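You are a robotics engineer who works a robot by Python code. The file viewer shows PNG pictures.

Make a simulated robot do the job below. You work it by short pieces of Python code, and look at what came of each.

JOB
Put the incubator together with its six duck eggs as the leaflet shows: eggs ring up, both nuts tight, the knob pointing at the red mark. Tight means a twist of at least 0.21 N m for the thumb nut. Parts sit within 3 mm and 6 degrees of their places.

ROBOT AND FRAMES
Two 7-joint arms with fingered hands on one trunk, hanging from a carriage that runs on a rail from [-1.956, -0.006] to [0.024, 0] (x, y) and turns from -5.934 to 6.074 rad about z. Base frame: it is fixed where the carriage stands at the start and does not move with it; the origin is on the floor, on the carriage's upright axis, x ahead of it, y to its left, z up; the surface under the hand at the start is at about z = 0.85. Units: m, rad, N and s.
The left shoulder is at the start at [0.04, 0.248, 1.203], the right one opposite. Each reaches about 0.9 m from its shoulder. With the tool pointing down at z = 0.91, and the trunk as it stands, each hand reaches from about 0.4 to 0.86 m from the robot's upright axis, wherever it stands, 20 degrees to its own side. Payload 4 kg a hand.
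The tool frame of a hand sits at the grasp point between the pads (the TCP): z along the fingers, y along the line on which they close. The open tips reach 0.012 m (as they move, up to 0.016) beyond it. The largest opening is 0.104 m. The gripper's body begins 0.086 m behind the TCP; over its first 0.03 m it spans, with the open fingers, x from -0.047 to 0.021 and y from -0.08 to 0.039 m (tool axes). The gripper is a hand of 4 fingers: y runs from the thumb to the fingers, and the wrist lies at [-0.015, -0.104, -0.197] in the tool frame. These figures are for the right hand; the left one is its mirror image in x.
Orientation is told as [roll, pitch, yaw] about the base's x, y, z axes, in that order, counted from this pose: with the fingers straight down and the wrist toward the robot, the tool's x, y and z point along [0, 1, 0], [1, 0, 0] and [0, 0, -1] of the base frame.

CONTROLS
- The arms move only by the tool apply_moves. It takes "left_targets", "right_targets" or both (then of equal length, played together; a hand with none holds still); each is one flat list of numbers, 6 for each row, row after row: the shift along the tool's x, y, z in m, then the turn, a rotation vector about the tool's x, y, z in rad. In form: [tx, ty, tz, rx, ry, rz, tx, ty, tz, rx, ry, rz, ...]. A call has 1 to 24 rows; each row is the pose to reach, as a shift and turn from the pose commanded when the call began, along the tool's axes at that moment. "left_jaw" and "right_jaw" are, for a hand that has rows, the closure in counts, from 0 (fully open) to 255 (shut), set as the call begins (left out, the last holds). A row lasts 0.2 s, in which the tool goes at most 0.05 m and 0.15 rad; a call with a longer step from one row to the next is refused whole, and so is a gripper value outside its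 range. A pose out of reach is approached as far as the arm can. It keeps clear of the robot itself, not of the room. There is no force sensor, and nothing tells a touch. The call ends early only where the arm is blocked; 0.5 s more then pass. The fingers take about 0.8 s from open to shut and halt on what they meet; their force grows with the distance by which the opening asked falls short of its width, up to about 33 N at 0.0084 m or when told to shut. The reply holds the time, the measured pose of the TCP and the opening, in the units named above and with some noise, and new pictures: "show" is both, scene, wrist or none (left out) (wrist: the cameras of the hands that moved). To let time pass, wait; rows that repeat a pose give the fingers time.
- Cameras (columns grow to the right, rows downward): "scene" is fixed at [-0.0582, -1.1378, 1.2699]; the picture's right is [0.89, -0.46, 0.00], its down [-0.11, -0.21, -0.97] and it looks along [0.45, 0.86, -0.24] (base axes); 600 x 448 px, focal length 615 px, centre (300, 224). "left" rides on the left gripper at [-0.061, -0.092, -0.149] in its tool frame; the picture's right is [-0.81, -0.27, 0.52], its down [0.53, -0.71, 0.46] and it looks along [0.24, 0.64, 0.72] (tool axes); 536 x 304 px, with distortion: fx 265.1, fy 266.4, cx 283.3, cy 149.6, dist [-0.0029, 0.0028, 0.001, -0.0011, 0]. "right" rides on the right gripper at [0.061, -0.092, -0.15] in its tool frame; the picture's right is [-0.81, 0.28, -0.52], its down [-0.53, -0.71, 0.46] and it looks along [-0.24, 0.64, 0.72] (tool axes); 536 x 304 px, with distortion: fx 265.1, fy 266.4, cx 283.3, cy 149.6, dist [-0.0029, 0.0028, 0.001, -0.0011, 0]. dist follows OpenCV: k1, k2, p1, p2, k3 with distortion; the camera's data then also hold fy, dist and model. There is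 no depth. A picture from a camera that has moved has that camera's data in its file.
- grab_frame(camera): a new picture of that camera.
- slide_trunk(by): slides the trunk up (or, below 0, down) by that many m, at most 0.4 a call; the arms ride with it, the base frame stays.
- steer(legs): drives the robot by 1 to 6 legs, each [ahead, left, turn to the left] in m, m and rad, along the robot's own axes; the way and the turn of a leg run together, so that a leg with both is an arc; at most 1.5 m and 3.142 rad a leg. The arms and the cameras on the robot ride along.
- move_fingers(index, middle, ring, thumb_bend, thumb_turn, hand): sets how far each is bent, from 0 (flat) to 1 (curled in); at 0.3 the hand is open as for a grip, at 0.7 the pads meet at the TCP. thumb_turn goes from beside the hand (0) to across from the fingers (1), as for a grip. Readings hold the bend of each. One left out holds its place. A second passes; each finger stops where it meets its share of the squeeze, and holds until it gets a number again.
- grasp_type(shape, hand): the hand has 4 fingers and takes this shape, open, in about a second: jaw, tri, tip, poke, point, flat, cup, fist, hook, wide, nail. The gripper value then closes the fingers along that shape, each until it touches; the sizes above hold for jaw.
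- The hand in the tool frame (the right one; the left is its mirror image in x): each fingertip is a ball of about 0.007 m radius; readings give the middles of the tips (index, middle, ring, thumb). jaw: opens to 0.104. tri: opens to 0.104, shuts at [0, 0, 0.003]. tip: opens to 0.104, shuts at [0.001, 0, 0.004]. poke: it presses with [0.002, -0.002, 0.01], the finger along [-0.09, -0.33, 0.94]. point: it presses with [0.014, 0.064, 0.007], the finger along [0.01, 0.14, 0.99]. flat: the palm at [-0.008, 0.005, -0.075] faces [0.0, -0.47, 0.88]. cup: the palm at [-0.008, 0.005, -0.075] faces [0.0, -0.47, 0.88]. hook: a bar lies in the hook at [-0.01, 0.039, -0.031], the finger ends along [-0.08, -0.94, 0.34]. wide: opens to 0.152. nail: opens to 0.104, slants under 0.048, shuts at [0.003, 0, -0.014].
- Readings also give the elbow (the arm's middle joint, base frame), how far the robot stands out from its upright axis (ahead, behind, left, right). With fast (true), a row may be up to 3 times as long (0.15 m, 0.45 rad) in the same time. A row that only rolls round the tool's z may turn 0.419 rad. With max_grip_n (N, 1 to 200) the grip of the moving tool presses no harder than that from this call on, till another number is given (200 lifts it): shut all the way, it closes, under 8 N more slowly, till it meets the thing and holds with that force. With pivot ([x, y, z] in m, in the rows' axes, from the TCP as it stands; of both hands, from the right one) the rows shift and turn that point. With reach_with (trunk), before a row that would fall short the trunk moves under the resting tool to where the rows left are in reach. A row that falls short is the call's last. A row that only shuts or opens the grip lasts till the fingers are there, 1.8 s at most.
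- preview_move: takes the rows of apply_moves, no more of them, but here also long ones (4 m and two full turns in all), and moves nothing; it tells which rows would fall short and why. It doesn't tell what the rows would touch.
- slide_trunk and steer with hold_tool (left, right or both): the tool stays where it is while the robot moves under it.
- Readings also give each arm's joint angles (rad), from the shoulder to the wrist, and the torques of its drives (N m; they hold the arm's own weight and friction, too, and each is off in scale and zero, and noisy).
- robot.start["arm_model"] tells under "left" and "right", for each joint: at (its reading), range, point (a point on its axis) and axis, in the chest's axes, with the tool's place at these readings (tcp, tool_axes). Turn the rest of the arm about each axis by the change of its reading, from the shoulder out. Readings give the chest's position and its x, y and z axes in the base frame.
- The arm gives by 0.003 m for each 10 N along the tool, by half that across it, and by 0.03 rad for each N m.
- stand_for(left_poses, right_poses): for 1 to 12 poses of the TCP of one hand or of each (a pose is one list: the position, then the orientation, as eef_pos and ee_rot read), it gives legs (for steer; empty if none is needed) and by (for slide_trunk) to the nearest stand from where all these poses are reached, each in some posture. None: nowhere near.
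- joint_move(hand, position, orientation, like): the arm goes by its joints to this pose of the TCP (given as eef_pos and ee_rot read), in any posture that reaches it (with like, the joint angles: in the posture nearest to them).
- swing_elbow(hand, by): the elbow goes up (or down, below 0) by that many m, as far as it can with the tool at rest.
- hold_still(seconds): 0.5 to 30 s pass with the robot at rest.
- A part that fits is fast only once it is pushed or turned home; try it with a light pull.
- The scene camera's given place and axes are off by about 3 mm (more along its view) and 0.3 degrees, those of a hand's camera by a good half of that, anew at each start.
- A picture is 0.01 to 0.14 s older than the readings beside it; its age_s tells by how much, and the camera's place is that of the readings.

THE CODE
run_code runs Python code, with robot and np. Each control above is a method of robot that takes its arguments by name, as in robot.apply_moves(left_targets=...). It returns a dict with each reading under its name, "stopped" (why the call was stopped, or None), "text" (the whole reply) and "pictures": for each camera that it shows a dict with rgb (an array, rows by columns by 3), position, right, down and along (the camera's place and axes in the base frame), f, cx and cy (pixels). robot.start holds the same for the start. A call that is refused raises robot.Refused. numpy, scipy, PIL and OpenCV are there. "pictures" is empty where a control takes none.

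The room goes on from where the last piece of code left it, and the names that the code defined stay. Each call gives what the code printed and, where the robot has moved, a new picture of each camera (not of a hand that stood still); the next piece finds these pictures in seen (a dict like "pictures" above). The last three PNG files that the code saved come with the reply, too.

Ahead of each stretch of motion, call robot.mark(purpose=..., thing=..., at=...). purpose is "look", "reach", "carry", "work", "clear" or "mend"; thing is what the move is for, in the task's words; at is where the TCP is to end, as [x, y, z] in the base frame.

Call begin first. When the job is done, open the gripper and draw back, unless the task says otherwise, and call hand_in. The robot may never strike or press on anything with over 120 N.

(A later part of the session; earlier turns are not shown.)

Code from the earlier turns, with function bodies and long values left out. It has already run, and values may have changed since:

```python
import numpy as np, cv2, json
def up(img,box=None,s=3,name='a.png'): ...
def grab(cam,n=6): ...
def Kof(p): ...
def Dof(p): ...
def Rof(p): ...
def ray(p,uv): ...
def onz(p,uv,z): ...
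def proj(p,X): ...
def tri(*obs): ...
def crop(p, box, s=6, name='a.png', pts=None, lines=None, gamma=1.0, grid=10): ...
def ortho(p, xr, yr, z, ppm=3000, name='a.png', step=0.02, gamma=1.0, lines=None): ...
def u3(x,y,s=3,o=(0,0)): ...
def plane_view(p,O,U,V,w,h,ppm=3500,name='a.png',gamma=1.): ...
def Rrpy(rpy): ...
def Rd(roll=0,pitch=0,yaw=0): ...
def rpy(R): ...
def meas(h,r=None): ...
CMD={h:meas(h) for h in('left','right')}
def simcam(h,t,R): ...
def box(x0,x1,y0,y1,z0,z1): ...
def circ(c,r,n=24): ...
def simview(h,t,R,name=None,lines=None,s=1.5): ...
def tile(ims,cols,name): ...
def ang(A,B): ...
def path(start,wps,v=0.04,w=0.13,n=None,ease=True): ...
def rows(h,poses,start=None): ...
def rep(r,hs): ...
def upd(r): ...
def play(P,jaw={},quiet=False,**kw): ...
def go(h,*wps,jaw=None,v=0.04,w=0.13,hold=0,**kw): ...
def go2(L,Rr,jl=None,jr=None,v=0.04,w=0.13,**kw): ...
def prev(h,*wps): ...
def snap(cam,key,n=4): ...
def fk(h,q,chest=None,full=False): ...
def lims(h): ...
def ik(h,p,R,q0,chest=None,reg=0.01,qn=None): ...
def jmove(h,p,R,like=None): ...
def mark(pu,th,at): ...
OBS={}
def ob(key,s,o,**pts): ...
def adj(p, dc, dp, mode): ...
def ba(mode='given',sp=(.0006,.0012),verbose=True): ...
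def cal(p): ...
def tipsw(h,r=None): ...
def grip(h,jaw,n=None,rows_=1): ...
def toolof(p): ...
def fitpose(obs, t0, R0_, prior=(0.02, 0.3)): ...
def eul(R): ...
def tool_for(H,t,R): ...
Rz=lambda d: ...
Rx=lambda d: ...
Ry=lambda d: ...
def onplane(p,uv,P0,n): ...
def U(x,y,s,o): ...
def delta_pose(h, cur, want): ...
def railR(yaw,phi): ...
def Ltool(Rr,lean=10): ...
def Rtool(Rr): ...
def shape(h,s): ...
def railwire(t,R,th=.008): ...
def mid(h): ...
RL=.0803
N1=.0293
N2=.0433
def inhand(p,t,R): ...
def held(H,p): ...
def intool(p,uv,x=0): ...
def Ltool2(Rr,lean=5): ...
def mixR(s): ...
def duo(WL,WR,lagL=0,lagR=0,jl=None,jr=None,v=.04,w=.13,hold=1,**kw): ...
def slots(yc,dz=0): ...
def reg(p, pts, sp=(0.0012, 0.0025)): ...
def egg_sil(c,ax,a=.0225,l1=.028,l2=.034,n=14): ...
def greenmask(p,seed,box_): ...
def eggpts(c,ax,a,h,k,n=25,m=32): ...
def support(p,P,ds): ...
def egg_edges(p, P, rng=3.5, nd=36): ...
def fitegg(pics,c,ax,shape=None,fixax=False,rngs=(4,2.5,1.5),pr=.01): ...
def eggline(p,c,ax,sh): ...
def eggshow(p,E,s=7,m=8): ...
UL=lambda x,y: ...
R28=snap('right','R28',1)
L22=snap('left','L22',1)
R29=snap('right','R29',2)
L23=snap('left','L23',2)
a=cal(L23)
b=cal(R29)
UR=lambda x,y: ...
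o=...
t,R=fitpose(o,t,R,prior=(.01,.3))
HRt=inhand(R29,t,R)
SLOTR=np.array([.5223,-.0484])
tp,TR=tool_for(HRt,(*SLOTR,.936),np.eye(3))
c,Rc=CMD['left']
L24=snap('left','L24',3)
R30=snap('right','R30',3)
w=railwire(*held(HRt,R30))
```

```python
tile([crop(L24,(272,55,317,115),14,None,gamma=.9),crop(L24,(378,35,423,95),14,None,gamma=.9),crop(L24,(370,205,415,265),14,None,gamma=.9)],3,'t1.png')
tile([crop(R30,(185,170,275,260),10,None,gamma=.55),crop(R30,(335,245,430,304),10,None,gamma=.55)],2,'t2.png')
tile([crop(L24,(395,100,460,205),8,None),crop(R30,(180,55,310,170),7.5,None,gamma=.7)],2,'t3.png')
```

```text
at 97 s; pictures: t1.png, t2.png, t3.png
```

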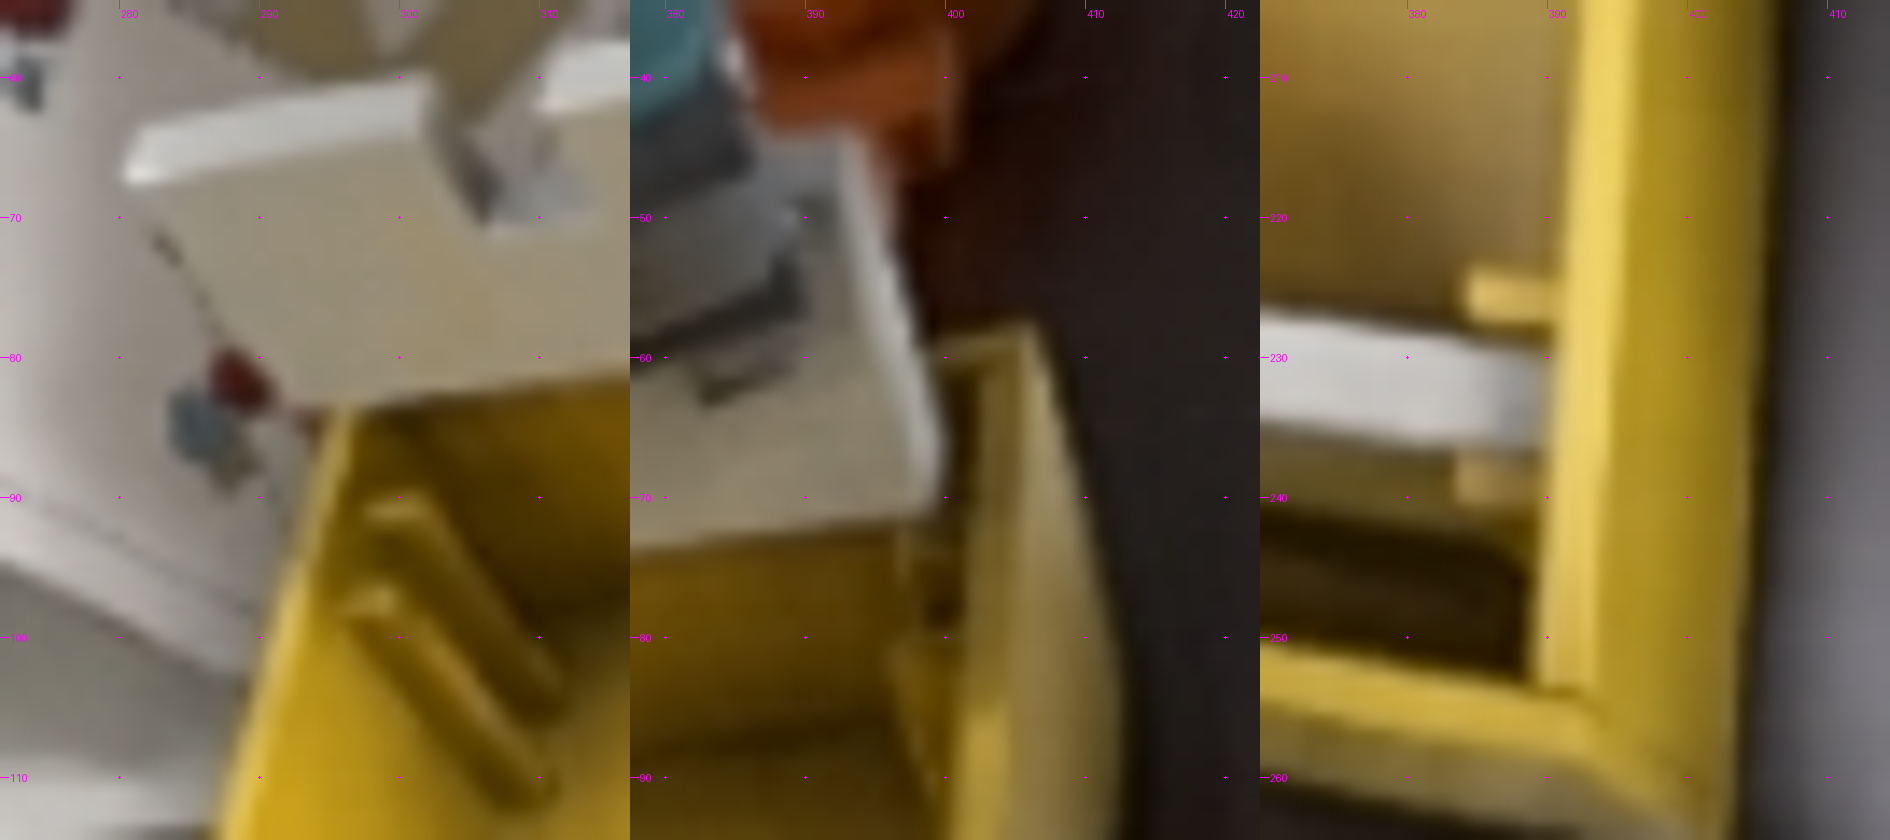

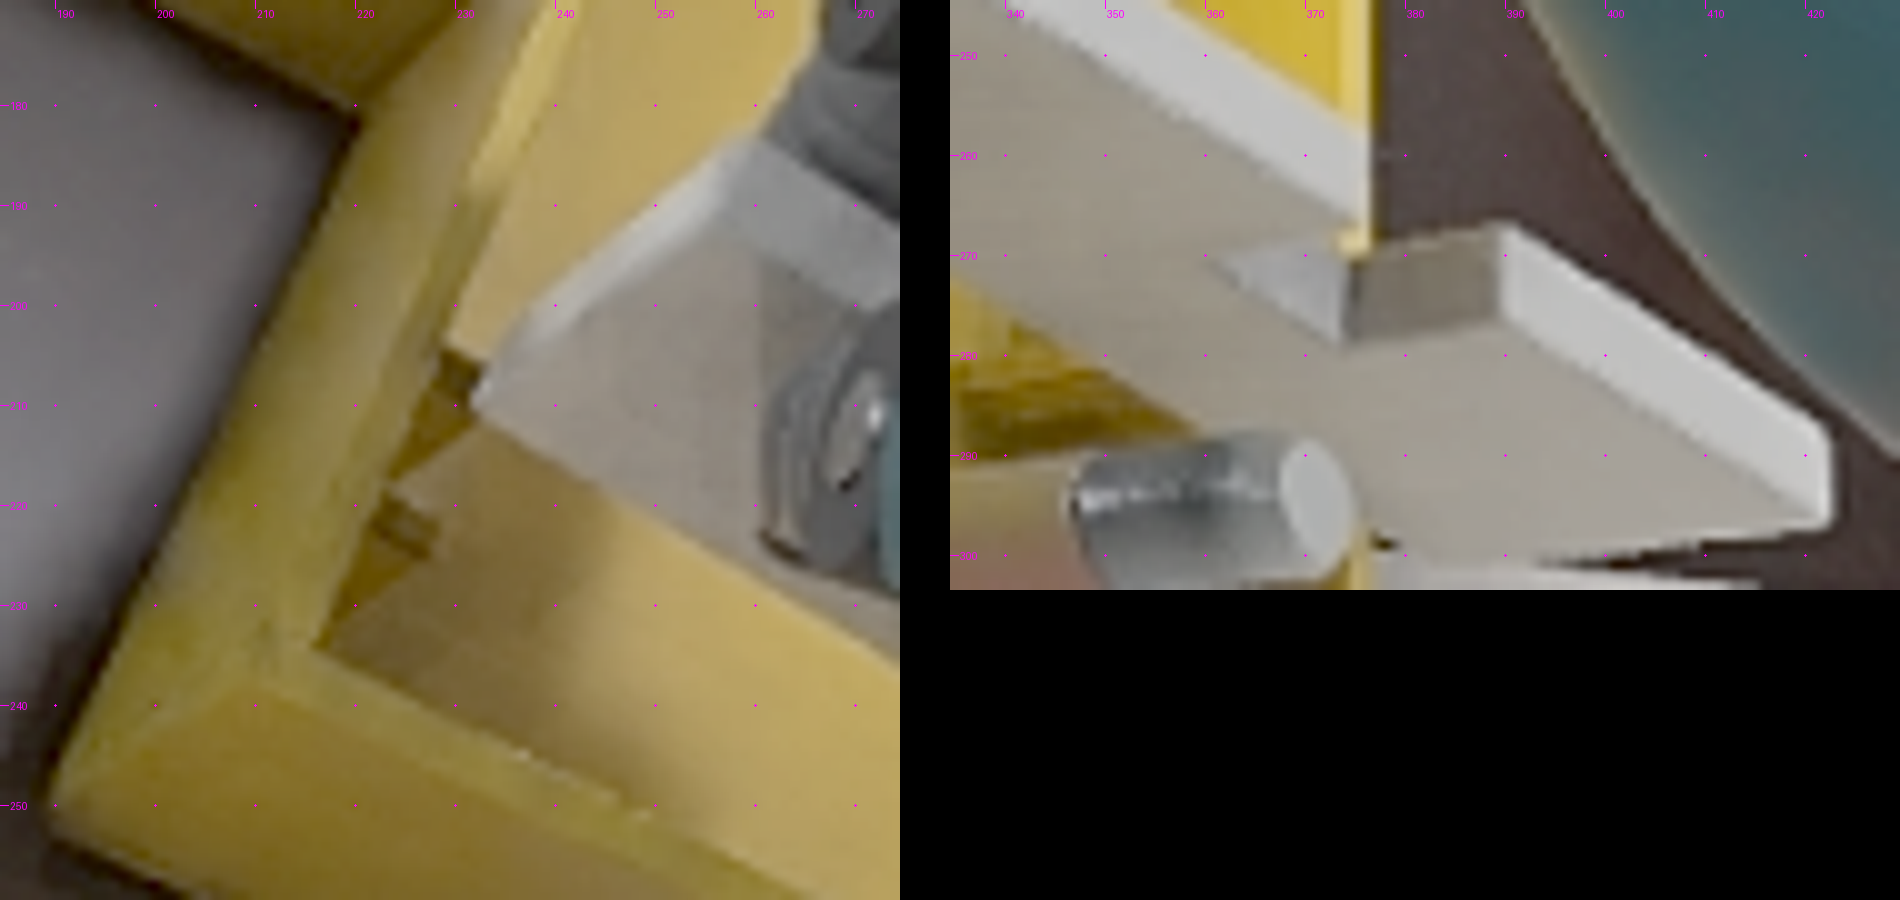

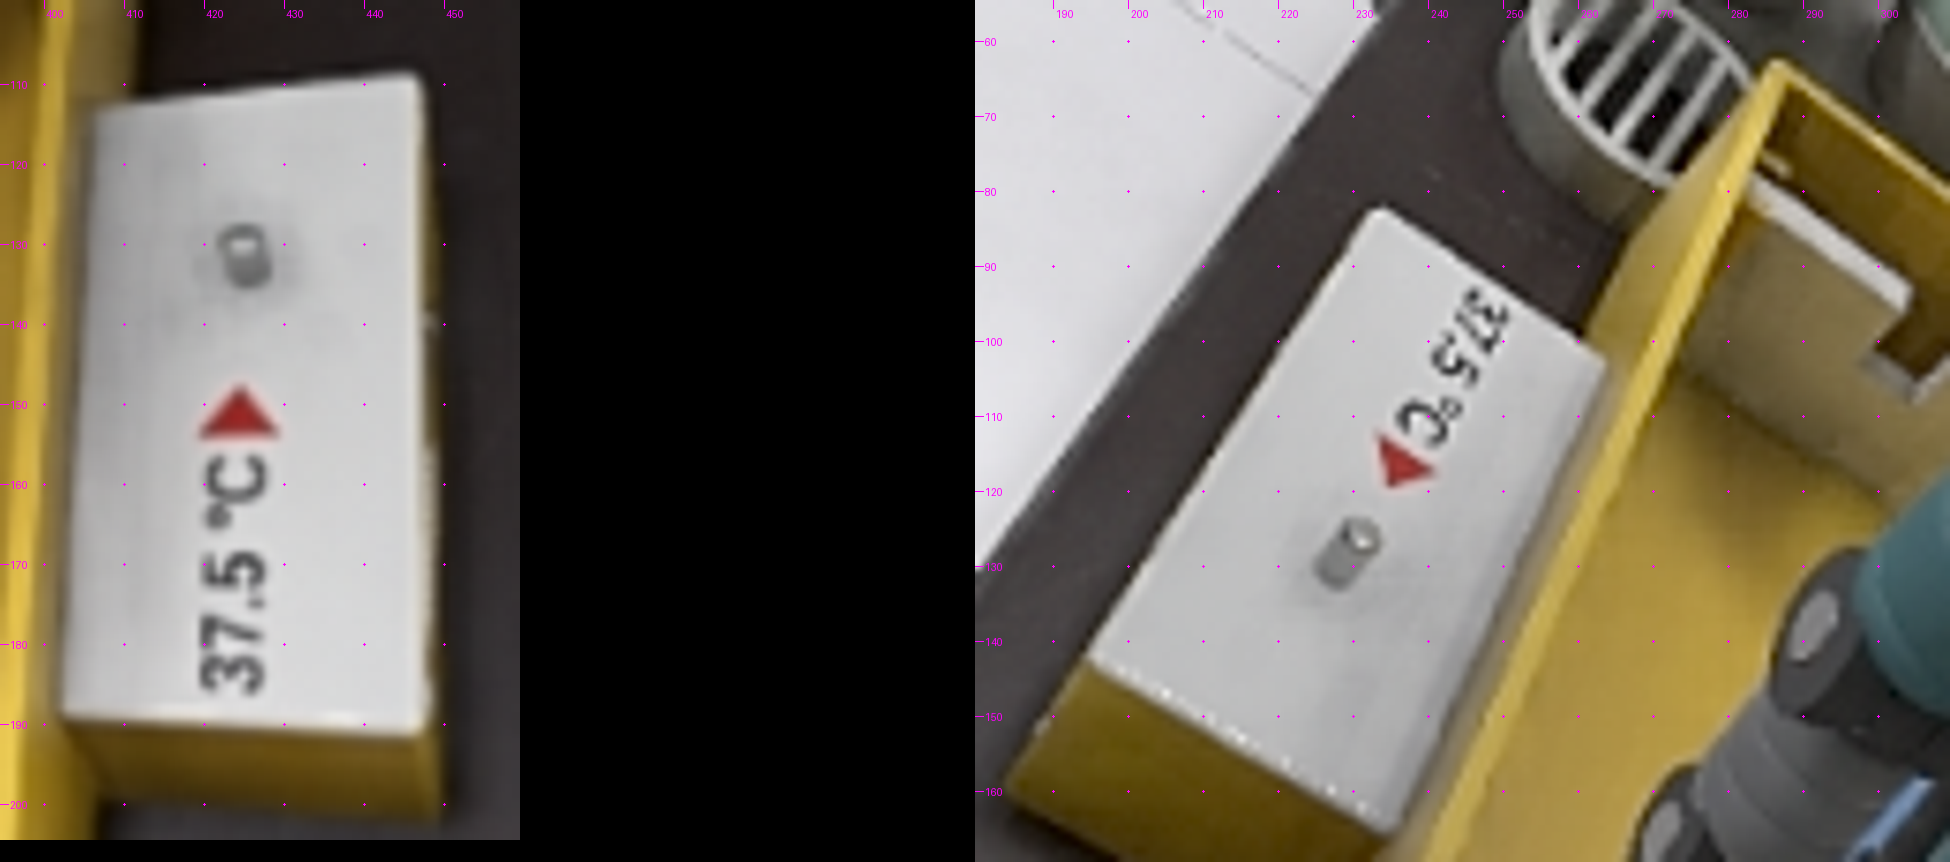

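```python
ob('L24',14,(272,55),ribGc=(394,505),ribHc=(368,602))
ob('L24',14,(378,35),bNRt=(405,322),ribFc=(300,540),ribEc=(294,644))
ob('L24',14,(370,205),ribDc=(255,297),ribCc=(245,480),bNLt=(338,759))
ob('L24',8,(395,100),pNR=(421,70),pNL=(428,738),pIL=(61,721),shT=(241,243),shB=(248,272),red=(241,385))
ob('R30',10,(185,170),ribFc=(400,525),bNRt=(236,676))
ob('R30',10,(335,245),studRt=(366,500))
ob('R30',7.5,(180,55),pNL=(402,203),pNR=(111,656),pIL=(636,357),shT=(386,537),shB=(358,573),red=(415,489),bNLt=(798,57),ribCc=(797,165))
ob('L12',6,(160,120),ribHc=(940,164),ribGc=(973,170),bFRt=(1028,152),pNR=(1101,958),pNL=(640,1024),red=(857,861),bNRt=(1312,684))
DC,Q,PT=ba('given',verbose=1)
for n in 'bNLt bFLt bFRt bNRt ribEc ribFc ribGc ribHc studRt shT red pNL pNR'.split(): print(n,PT[n],{k:np.round(proj(Q[k],PT[n])-uv,1).tolist() for k,uv in OBS[n].items()})
a=Q['L24']; b=Q['R30']
o=[(a,(RL,-.004,.02),U(140,125,14,(272,55))),(a,(RL,.004,.02),U(122,187,14,(272,55))),(a,(RL,.004,-.02),U(295,412,14,(272,55))),(a,(-RL,-.004,.02),U(225,128,14,(378,35))),(a,(-RL,.004,-.02),U(300,517,14,(378,35))),(a,(-RL,-.004,-.02),U(316,445,14,(378,35))),
(b,(-RL,.004,.02),U(748,130,10,(185,170))),(b,(-RL,-.004,.02),U(720,212,10,(185,170))),(b,(-RL,-.004,-.02),U(472,412,10,(185,170))),(b,(N2,.004,.02),U(553,219,10,(335,245))),(b,(N2,-.004,.02),U(552,320,10,(335,245))),(b,(RL,.004,.02),U(880,425,10,(335,245))),(b,(RL,-.004,.02),U(884,527,10,(335,245))),(b,(RL,-.004,-.02),U(495,572,10,(335,245)))]
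t,R=fitpose(o,np.array([*SLOTR,.936]),np.eye(3)); print(t,eul(R)); print([t+R@np.array([i*RL,0,-.02]) for i in(-1,1)])
```

```text
given cost 145.2
dc mm/mrad [[ 2.1  0.6 -4.1 -2.3  4.7  4.9]
 [ 0.9  1.4  0.2 -0.6  0.3  0.5]
 [-0.4 -0.2  1.8 -1.4 -0.8 -0.1]]
{'L0': [-0.1, 0.3, -0.4, -0.6, -0.0, -0.3], 'L1': [-0.0, -0.5, -0.0, 1.0, -0.0, 0.1], 'L12': [0.4, 0.1, -0.3, -0.1, 1.3, 0.4], 'L13': [0.2, 0.2, 0.1, -0.2, -0.5, -0.4], 'L24': [-0.4, -0.0, 0.7, -0.2, -0.6, 0.3], 'R0': [-0.6, 0.4, -0.1, -0.5, -1.2, -0.5], 'R1': [0.4, 0.4, -0.2, -0.1, -0.0, -1.7], 'R2': [0.3, -0.1, -0.0, -1.2, 1.8, 3.5], 'R20': [0.6, -0.8, -0.4, 2.0, 0.1, -0.6], 'R30': [-0.4, 0.0, 0.5, 0.5, -0.4, -0.1], 'R6': [-0.3, 0.0, 0.5, -0.7, -0.2, 0.5], 'S0': [0.0, 0.0, -0.0, 0.0, -0.0, 0.0]}
bNLt [0.437  0.1772 0.9038] {'L13': [0.3, -0.2], 'R20': [-0.0, -0.0], 'L24': [-0.3, -0.1], 'R30': [0.1, 0.2]}
bFLt [0.6064 0.1772 0.9057] {'R2': [1.1, 0.3], 'L0': [0.4, 0.4], 'S0': [1.0, -0.2], 'R6': [-0.2, -0.0]}
bFRt [ 0.6071 -0.0719  0.9058] {'R1': [-0.2, -0.0], 'R2': [-0.6, 0.5], 'R0': [0.1, -0.1], 'S0': [-0.3, -0.5], 'L12': [0.0, -0.6]}
bNRt [ 0.4375 -0.0729  0.9053] {'R1': [-0.3, 0.3], 'L13': [-0.3, 0.0], 'R20': [0.2, 0.0], 'L24': [0.1, -0.1], 'R30': [0.3, -0.1], 'L12': [-0.1, 0.7]}
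ribEc [ 0.4465 -0.0416  0.8984] {'L13': [-0.1, -0.3], 'R20': [0.7, -0.0], 'R1': [-0.3, 0.3], 'L24': [0.2, 0.3]}
ribFc [ 0.4462 -0.0547  0.8984] {'L13': [-0.1, 0.3], 'R20': [0.1, -0.1], 'R1': [-0.6, 0.2], 'L24': [0.7, -0.1], 'R30': [0.4, 0.2]}
ribGc [ 0.6013 -0.0547  0.8986] {'L24': [-0.3, 0.4], 'L12': [0.6, 0.2]}
ribHc [ 0.6005 -0.0407  0.8994] {'L24': [-0.1, 0.1], 'L12': [0.1, 0.1]}
studRt [ 0.5227 -0.0876  0.977 ] {'R1': [0.3, -0.3], 'S0': [0.4, -0.6], 'R30': [-0.4, 0.0]}
shT [0.4146 0.0343 0.898 ] {'L13': [0.3, 0.1], 'R20': [0.1, 0.3], 'L24': [0.0, -0.2], 'R30': [0.2, -0.3]}
red [0.4155 0.0521 0.8888] {'L13': [0.1, -0.2], 'R20': [0.0, -0.0], 'L24': [-0.2, -0.1], 'R30': [-0.3, -0.0], 'L12': [-0.2, -0.2]}
pNL [0.3934 0.1021 0.8879] {'L13': [0.2, 0.0], 'R20': [0.1, -0.1], 'L24': [-0.3, -0.4], 'R30': [-0.0, -0.0], 'L12': [-0.1, 0.3]}
pNR [0.3936 0.0026 0.8885] {'L13': [-0.1, -0.1], 'R20': [-0.2, -0.1], 'L24': [-0.2, 0.5], 'R30': [-0.4, -0.0], 'L12': [0.1, -0.4]}
res px [-0.2  1.  -0.5  0.8  0.1  1.3 -0.3 -0.4 -0.1  0.1 -0.4  0.2  0.1 -1.1 -1.3  0.1 -0.9  0.1  0.6 -0.2  0.6  0.1  0.3  0.3  0.7  0.6 -0.8  0.4]
[ 0.5232 -0.0522  0.9349] [-0.6 -0.9 -3.5]
[array([ 0.4433, -0.0475,  0.9137]), array([ 0.6036, -0.0574,  0.9161])]
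at 97 s; pictures: none, as the robot has not moved
```

```python
p1,R1_=delta_pose('right',(t,R),((.5221,-.0480,.929),Rz(.1)))
go('right',(p1,R1_),v=.004,w=.03,hold=2)
def railpics(kL,kR):
    L=snap('left',kL,3); Rr=snap('right',kR,3)
    tile([crop(L,(272,60,317,120),14,None,gamma=.9),crop(L,(378,40,423,100),14,None,gamma=.8)],2,'t1.png')
    tile([crop(Rr,(185,170,275,260),10,None,gamma=.55),crop(Rr,(335,245,430,304),10,None,gamma=.55)],2,'t2.png'); return L,Rr
L25,R31=railpics('L25','R31')
```

```text
right t=98.0 pos [ 0.4599 -0.0481  0.9456] rpy [-0.2 -2.5 91.9] err mm [-1.3 -0.5 -0.7] deg [-0.  0. -0.] w 0.0026 q [1.06, 0.72, -1.13, 1.87, 1.61, -1.18, -0.62]
at 98 s; pictures: scene, right, t1.png, t2.png
```

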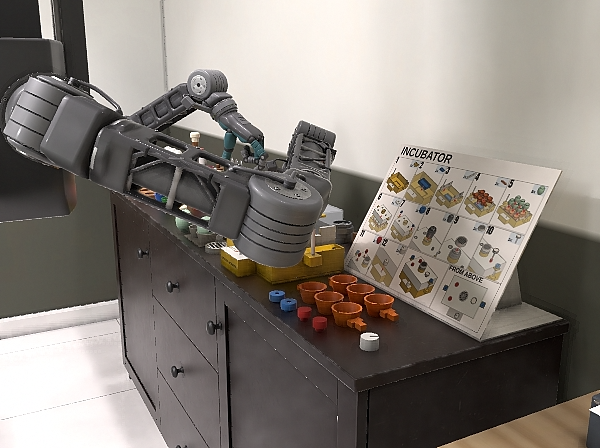

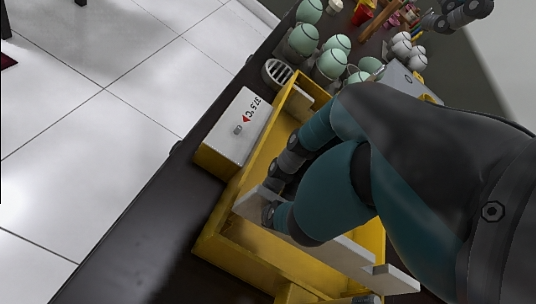

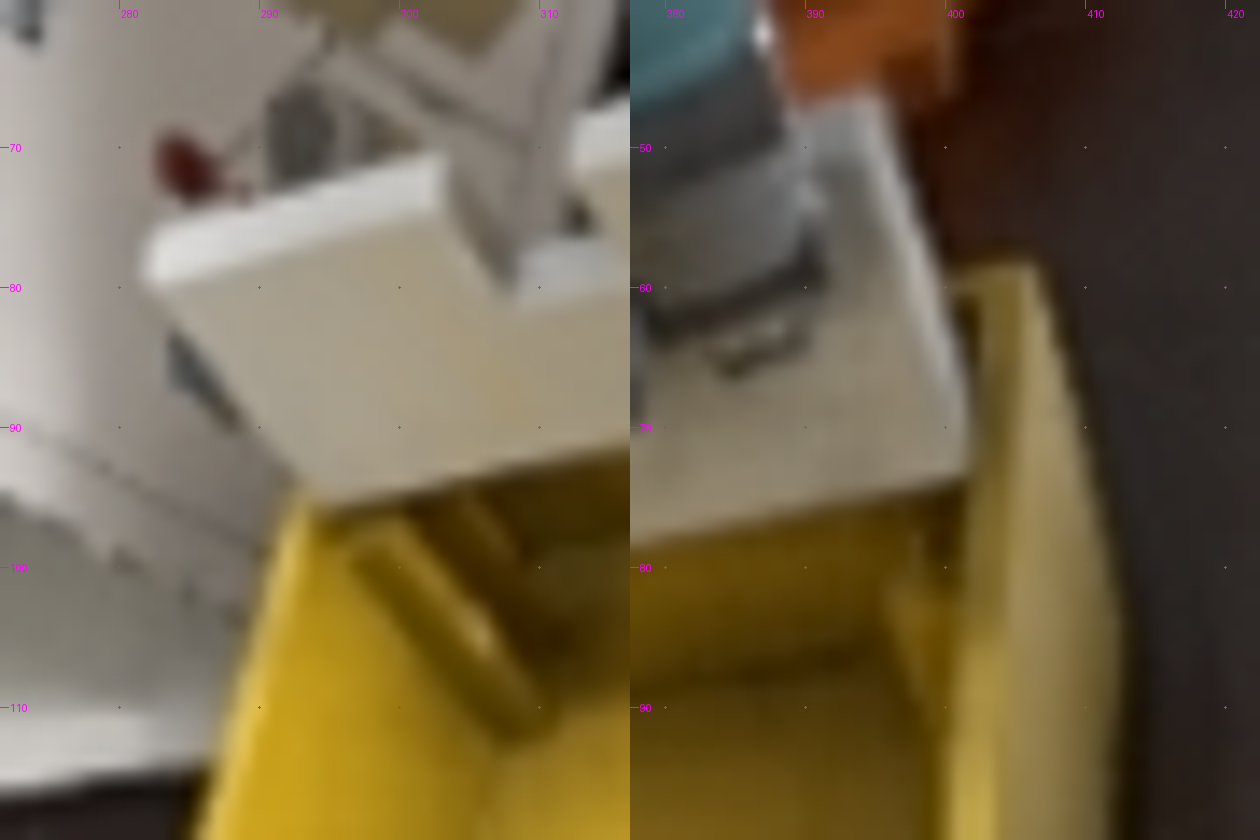

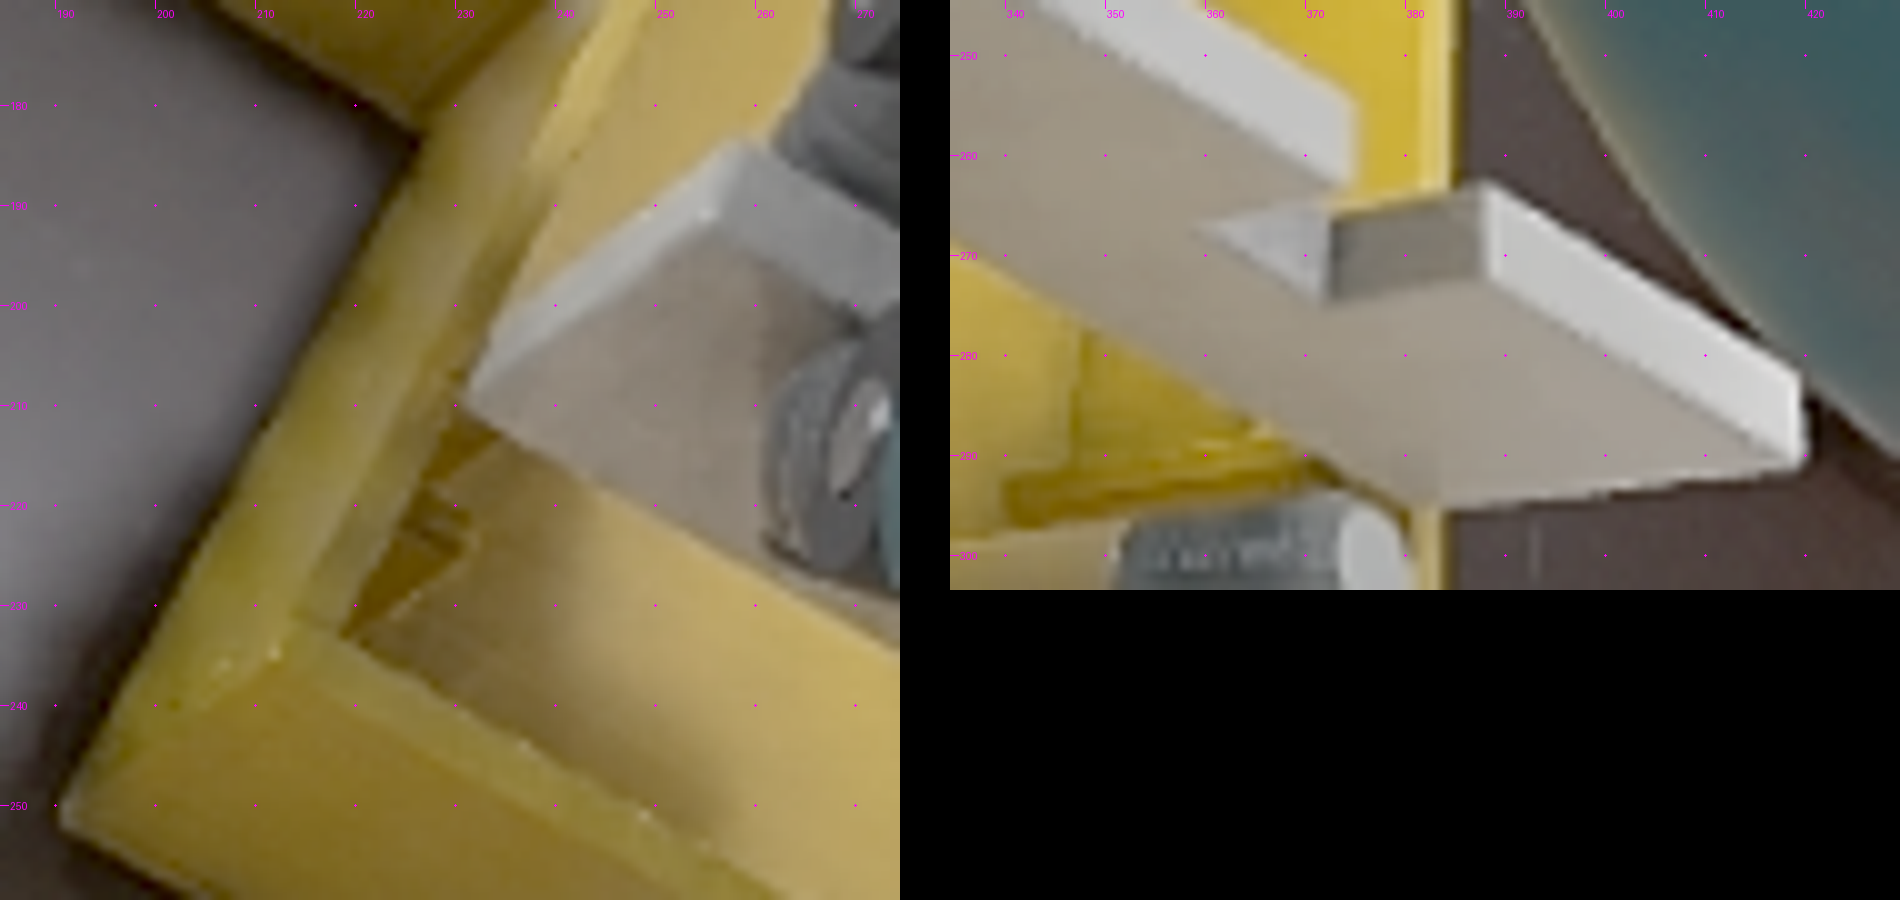

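```python
a=dict(Q['L24']); a['rgb']=L25['rgb']
b=reg(R31,[(PT['ribFc'],U(436,527,10,(185,170))),(PT['bNRt'],U(272,660,10,(185,170))),(PT['studRt'],U(425,570,10,(335,245)))])
o=[(a,(RL,-.004,.02),U(157,230,14,(272,60))),(a,(RL,.004,.02),U(141,288,14,(272,60))),(a,(RL,.004,-.02),U(322,512,14,(272,60))),(a,(-RL,-.004,.02),U(250,88,14,(378,40))),(a,(-RL,.004,-.02),U(335,475,14,(378,40))),
(b,(-RL,.004,.02),U(742,135,10,(185,170))),(b,(-RL,-.004,.02),U(716,218,10,(185,170))),(b,(-RL,-.004,-.02),U(464,407,10,(185,170))),(b,(N2,.004,.02),U(535,178,10,(335,245))),(b,(N2,-.004,.02),U(538,280,10,(335,245))),(b,(RL,.004,.02),U(851,371,10,(335,245))),(b,(RL,-.004,.02),U(857,468,10,(335,245))),(b,(RL,-.004,-.02),U(475,510,10,(335,245)))]
t,R=fitpose(o,np.array([*SLOTR,.929]),np.eye(3)); print(t,eul(R)); print([t+R@np.array([i*RL,0,-.02]) for i in(-1,1)])
print('far wall',onz(b,U(467,100,10,(335,245)),.9057),onz(b,U(500,100,10,(335,245)),.9057),'near wall',onz(b,U(340,632,10,(185,170)),.9053),onz(b,U(600,100,10,(185,170)),.9053))
```

```text
reg [-0.8 -1.7  0.2  1.6  0.4  1.3] res [ 0.7 -0.1 -0.6 -0.1 -0.1  0. ]
res px [-0.3  0.4 -0.3  0.4  0.   0.7 -0.4 -0.1  0.4  0.4  0.4 -1.  -1.   0.4 -0.4  0.3  0.6 -0.2  0.3 -0.1  0.3 -0.   0.5  0.6 -1.   0.2]
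[ 0.5215 -0.0444  0.9279] [1.1 0.7 2.2]
[array([ 0.441 , -0.0471,  0.9089]), array([ 0.6015, -0.0409,  0.9069])]
far wall [ 0.6014 -0.0053  0.9057] [ 0.606  -0.003   0.9057] near wall [ 0.4413 -0.0687  0.9053] [ 0.4407 -0.0186  0.9053]
at 98 s; pictures: none, as the robot has not moved
```

```python
p1,R1_=delta_pose('right',(t,R),((.5221,-.0484,.9279),Rz(-2.1)@R))
go('right',(p1,R1_),(p1-[0,0,.0045],R1_),v=.0025,w=.02,hold=2)
L26,R32=railpics('L26','R32')
```

```text
right t=99.5 pos [ 0.4628 -0.0487  0.9398] rpy [-0.2 -2.3 89.7] err mm [ 1.1  0.7 -2.1] deg [-0.2  0.1 -0.1] w 0.0026 q [1.04, 0.73, -1.13, 1.88, 1.58, -1.15, -0.59]
at 100 s; pictures: scene, right, t1.png, t2.png
```

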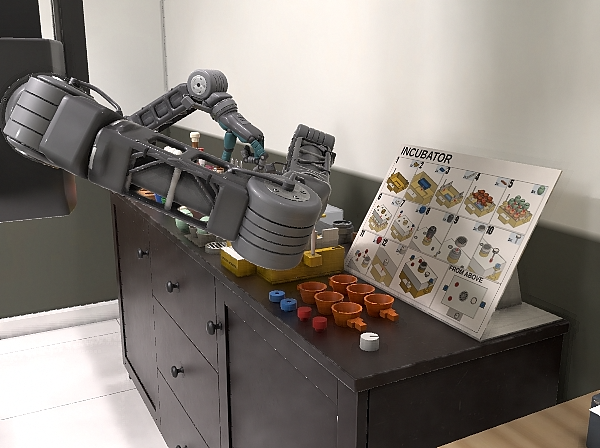

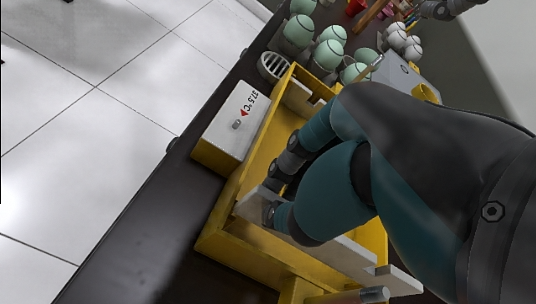

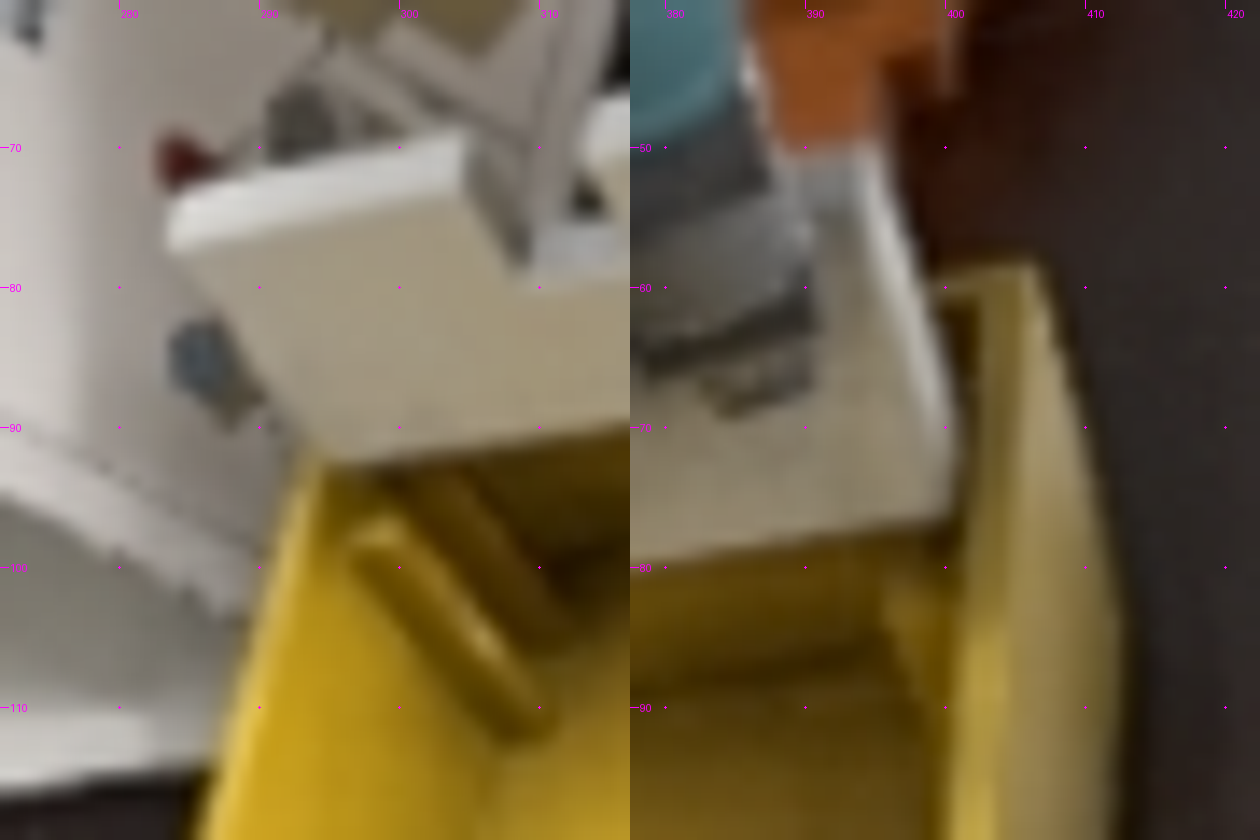

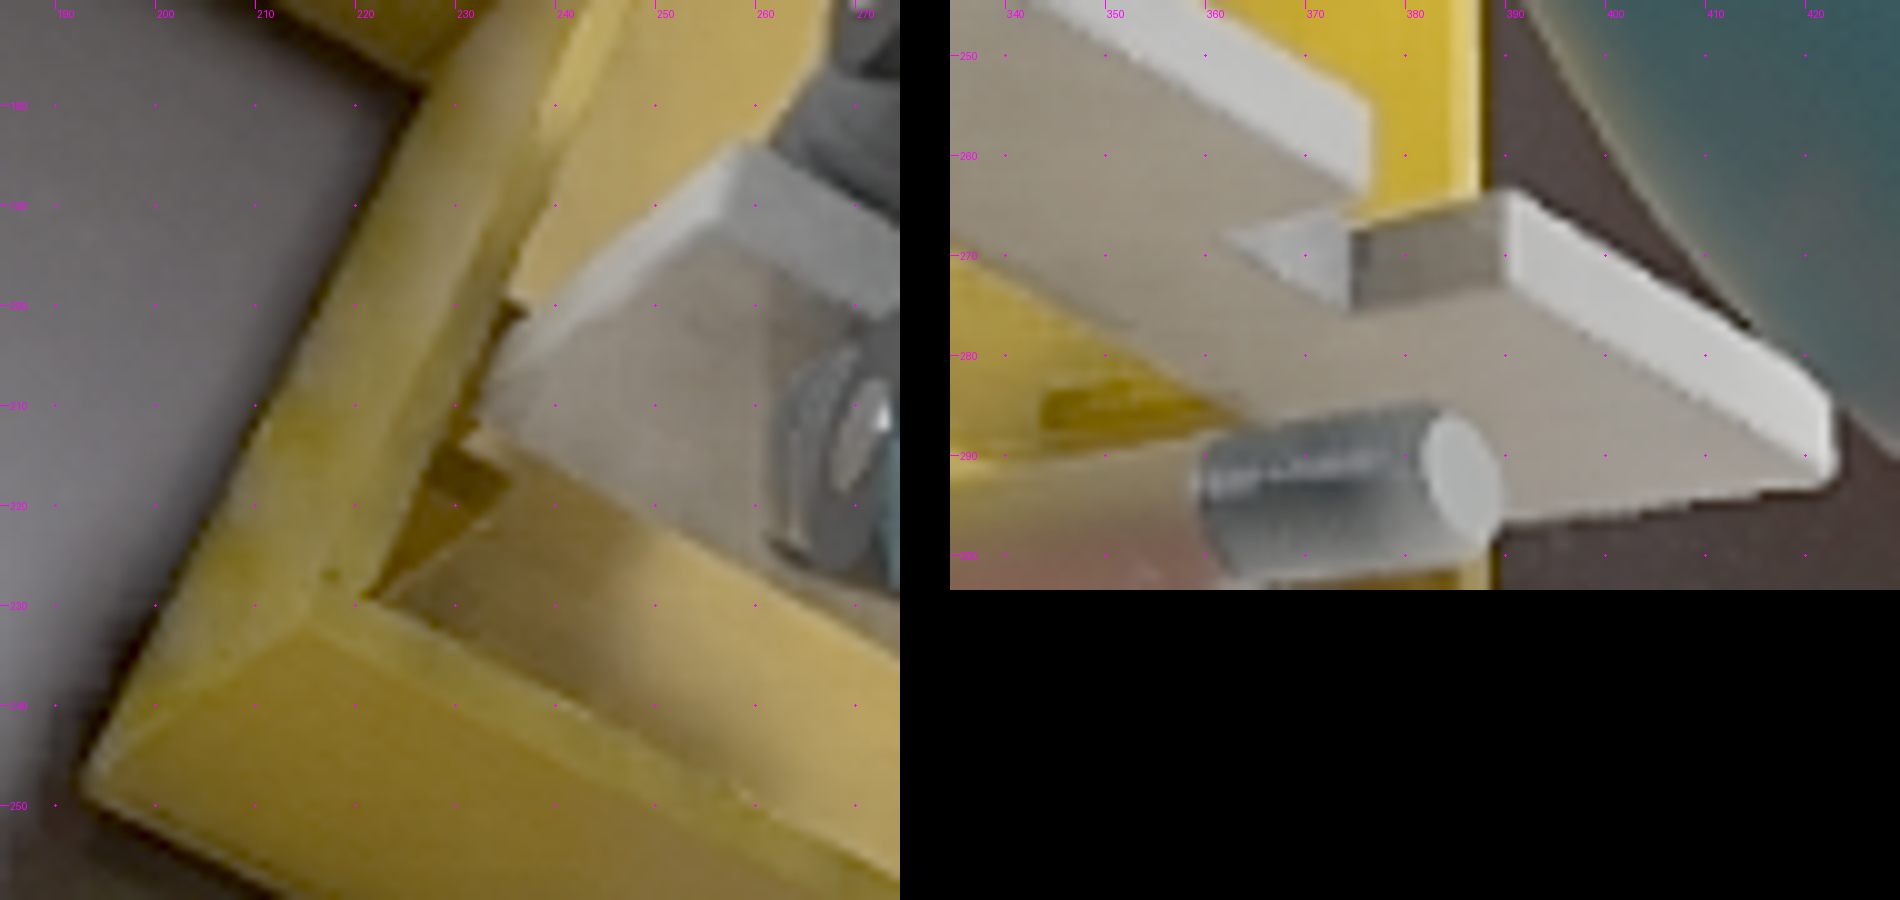

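```python
a=dict(Q['L24']); a['rgb']=L26['rgb']
b=reg(R32,[(PT['ribFc'],U(468,478,10,(185,170))),(PT['bNRt'],U(300,615,10,(185,170))),(PT['studRt'],U(513,480,10,(335,245)))])
o=[(a,(RL,-.004,.02),U(182,193,14,(272,60))),(a,(RL,.004,.02),U(162,253,14,(272,60))),(a,(RL,.004,-.02),U(335,468,14,(272,60))),(a,(-RL,-.004,.02),U(245,137,14,(378,40))),(a,(-RL,.004,-.02),U(320,518,14,(378,40))),
(b,(-RL,.004,.02),U(742,138,10,(185,170))),(b,(-RL,-.004,.02),U(718,220,10,(185,170))),(b,(-RL,-.004,-.02),U(470,418,10,(185,170))),(b,(N2,.004,.02),U(558,186,10,(335,245))),(b,(N2,-.004,.02),U(560,288,10,(335,245))),(b,(RL,-.004,.02),U(888,485,10,(335,245)))]
t,R=fitpose(o,np.array([*SLOTR,.925]),np.eye(3)); print(t,eul(R)); print([t+R@np.array([i*RL,0,-.02]) for i in(-1,1)])
print('far wall',onz(b,U(497,100,10,(335,245)),.9057),onz(b,U(535,100,10,(335,245)),.9057),onz(a,U(322,470,14,(272,60)),.9057),'near wall',onz(b,U(362,595,10,(185,170)),.9053))
```

```text
reg [-0.  -0.3 -0.3 -0.2 -0.6 -1.3] res [ 0.1 -0.1 -0.2  0.2  0.1 -0.1]
res px [-0.3  0.5 -0.1  0.4  0.1  0.9 -0.2  0.   0.5  0.   0.6 -1.1 -1.   0.3 -0.3  0.3  0.3  0.   0.2  0.2  0.4  0.5]
[ 0.5236 -0.0496  0.9226] [ 0.1 -0.2 -0.5]
[array([ 0.4434, -0.0488,  0.9023]), array([ 0.604 , -0.0502,  0.9029])]
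far wall [ 0.6014 -0.0153  0.9057] [ 0.6068 -0.0129  0.9057] [ 0.6043 -0.0457  0.9057] near wall [ 0.4409 -0.0695  0.9053]
at 100 s; pictures: none, as the robot has not moved
```

```python
p1,R1_=delta_pose('right',(t,R),((.5226,-.0481,.9226),Rz(.65)@R))
go('right',(p1,R1_),v=.002,w=.02,hold=1,quiet=True); go('right',(p1-[0,0,.008],R1_),v=.003,hold=1)
L27,R33=railpics('L27','R33')
```

```text
right t=101.3 pos [ 0.4603 -0.0483  0.9345] rpy [-0.1 -2.5 90.3] err mm [-0.4  0.4  0.7] deg [-0.   0.2 -0.2] w 0.0026 q [1.03, 0.73, -1.14, 1.87, 1.58, -1.15, -0.6]
at 101 s; pictures: scene, right, t1.png, t2.png
```

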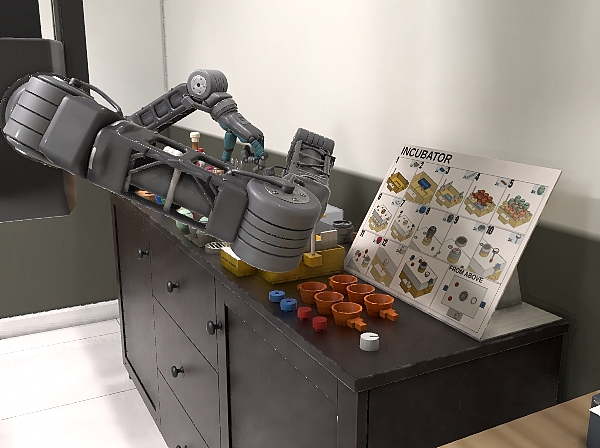

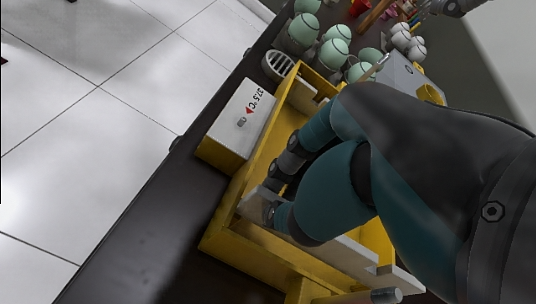

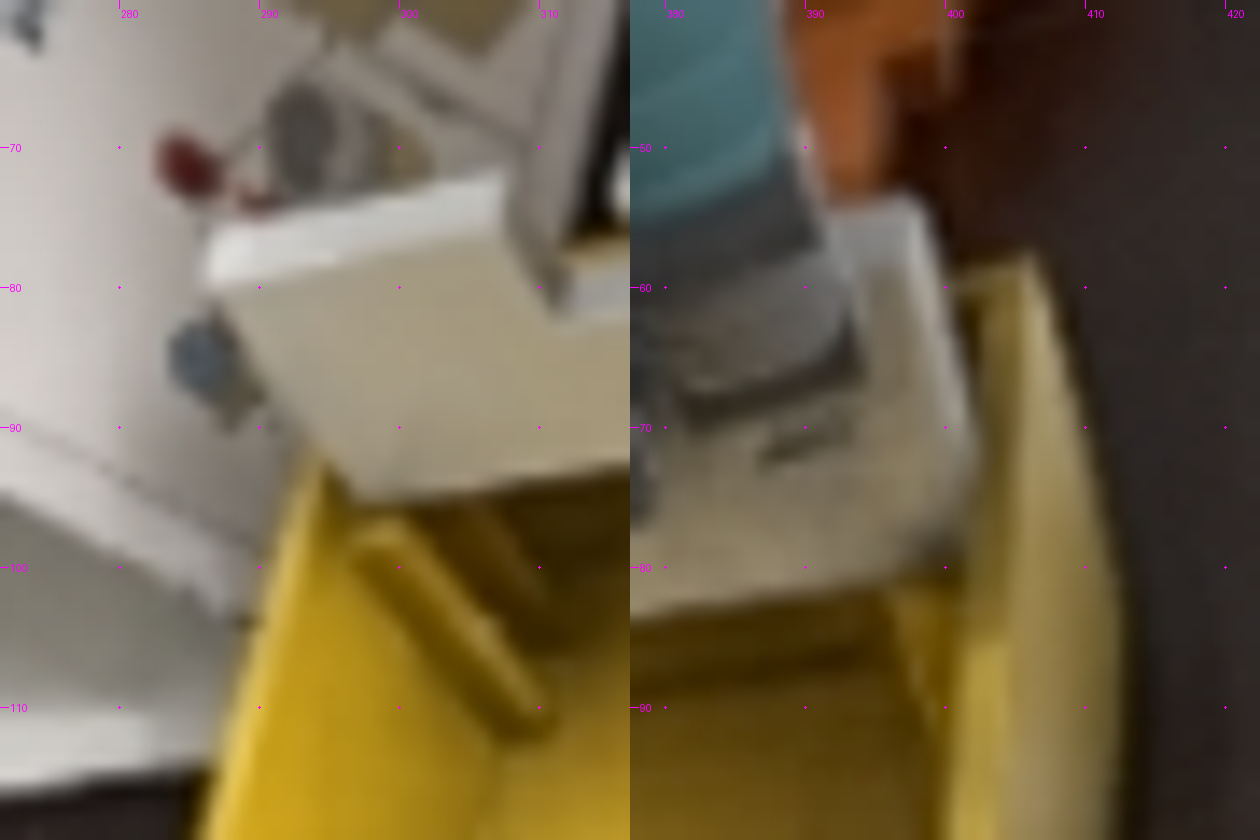

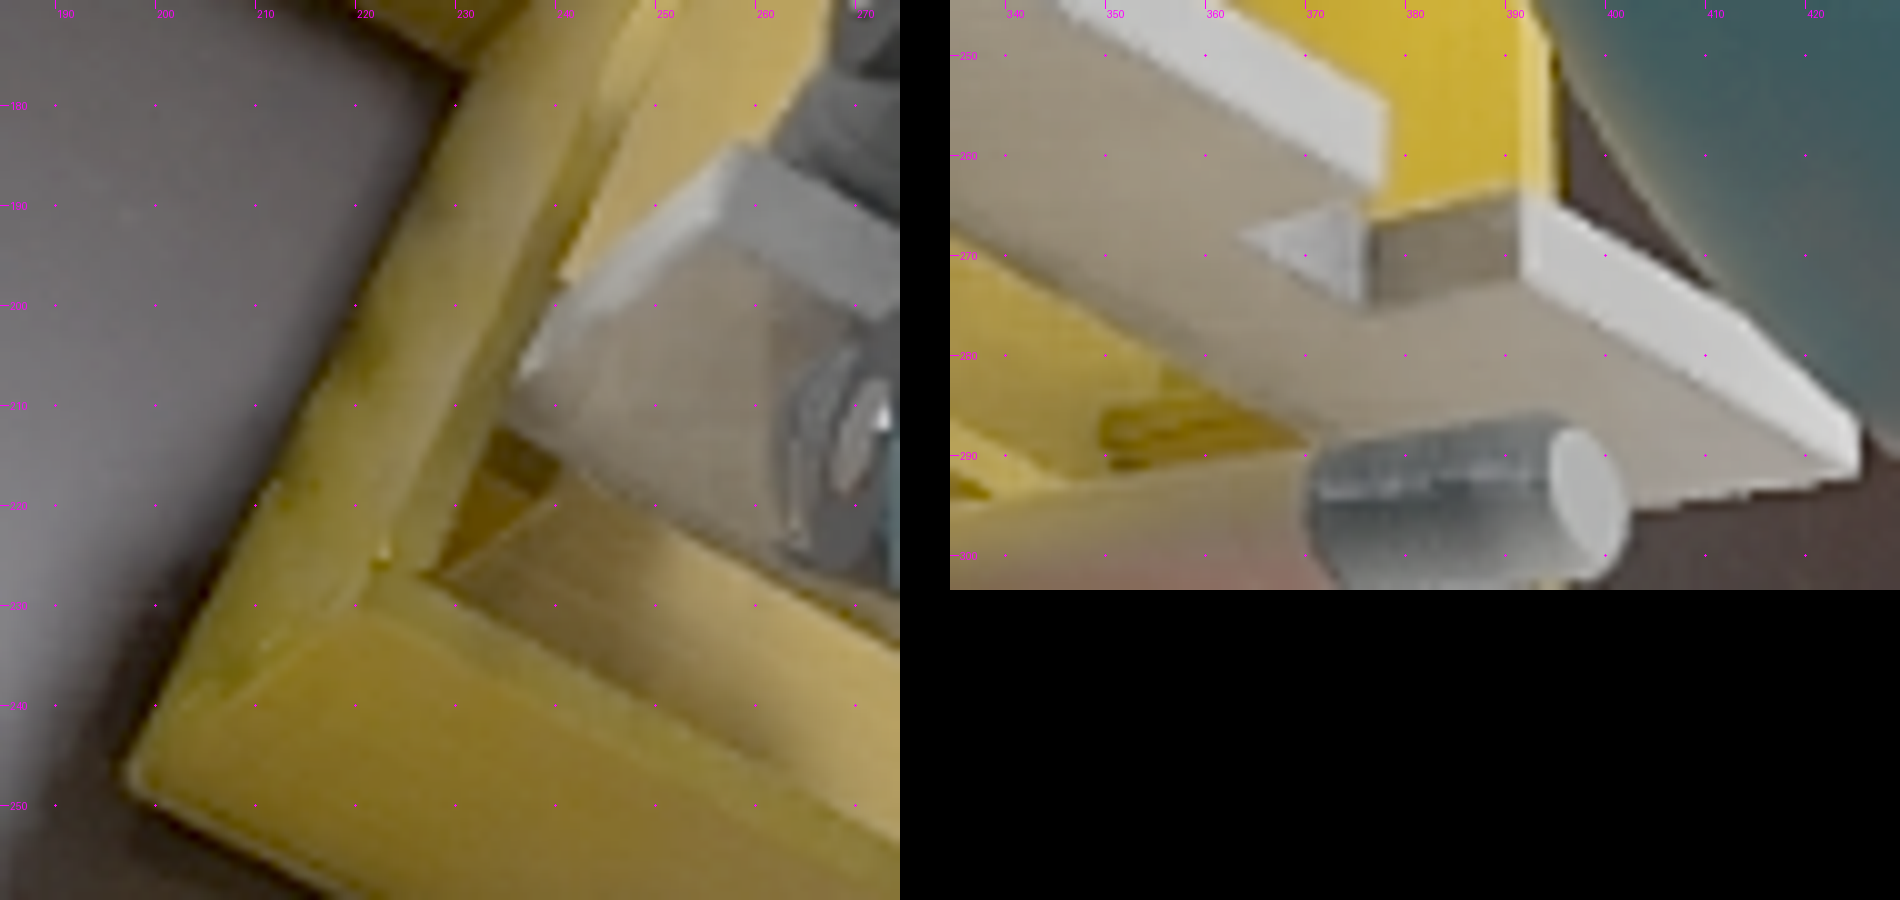

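```python
a=dict(Q['L24']); a['rgb']=L27['rgb']
b=reg(R33,[(PT['ribFc'],U(520,462,10,(185,170))),(PT['bNRt'],U(355,600,10,(185,170))),(PT['studRt'],U(640,500,10,(335,245)))])
o=[(a,(RL,-.004,.02),U(215,232,14,(272,60))),(a,(RL,.004,.02),U(203,291,14,(272,60))),(a,(RL,.004,-.02),U(360,505,14,(272,60))),(a,(-RL,-.004,.02),U(288,196,14,(378,40))),(a,(N2,-.004,.02),U(505,170,14,(272,60))),
(b,(-RL,.004,.02),U(742,140,10,(185,170))),(b,(-RL,-.004,.02),U(718,222,10,(185,170))),(b,(N2,.004,.02),U(575,184,10,(335,245))),(b,(N2,-.004,.02),U(573,283,10,(335,245))),(b,(RL,-.004,.02),U(912,478,10,(335,245)))]
t,R=fitpose(o,np.array([*SLOTR,.918]),np.eye(3)); print(t,eul(R)); print([t+R@np.array([i*RL,0,-.02]) for i in(-1,1)])
print(tri((a,U(215,232,14,(272,60))),(b,U(912,478,10,(335,245)))))
```

```text
reg [-0.8 -0.7  0.9 -0.5 -2.  -3.2] res [ 0.3  0.1 -0.4  0.3  0.1 -0.3]
res px [-0.4  0.7 -0.5  0.8  0.7  0.1 -0.5 -0.3  0.   0.7  0.  -0.9 -1.2  0.2 -0.2 -0.2  0.7  0.3  0.5  0.7]
[ 0.522  -0.0496  0.9165] [-3.  -0.9  0.2]
[array([ 0.4421, -0.0509,  0.8953]), array([ 0.6026, -0.0503,  0.8977])]
(array([ 0.6006, -0.0524,  0.9388]), [[0.1, 0.1], [0.3, 0.1]])
at 101 s; pictures: none, as the robot has not moved
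```

```python
p1,R1_=delta_pose('right',(t,R),(t+[.0002,.0016,0],Rz(.85)@R))
go('right',(p1+[0,0,.001],R1_),v=.002,w=.01,hold=1,quiet=True); go('right',(p1-[0,0,.005],R1_),v=.003,hold=1)
L28,R34=railpics('L28','R34')
```

```text
right t=102.9 pos [ 0.4605 -0.0479  0.9282] rpy [ 0.  -2.4 91.2] err mm [-0.4  0.1 -0.6] deg [-0.1  0.3 -0.1] w 0.0026 q [1.02, 0.73, -1.14, 1.86, 1.58, -1.15, -0.63]
at 103 s; pictures: scene, right, t1.png, t2.png
```

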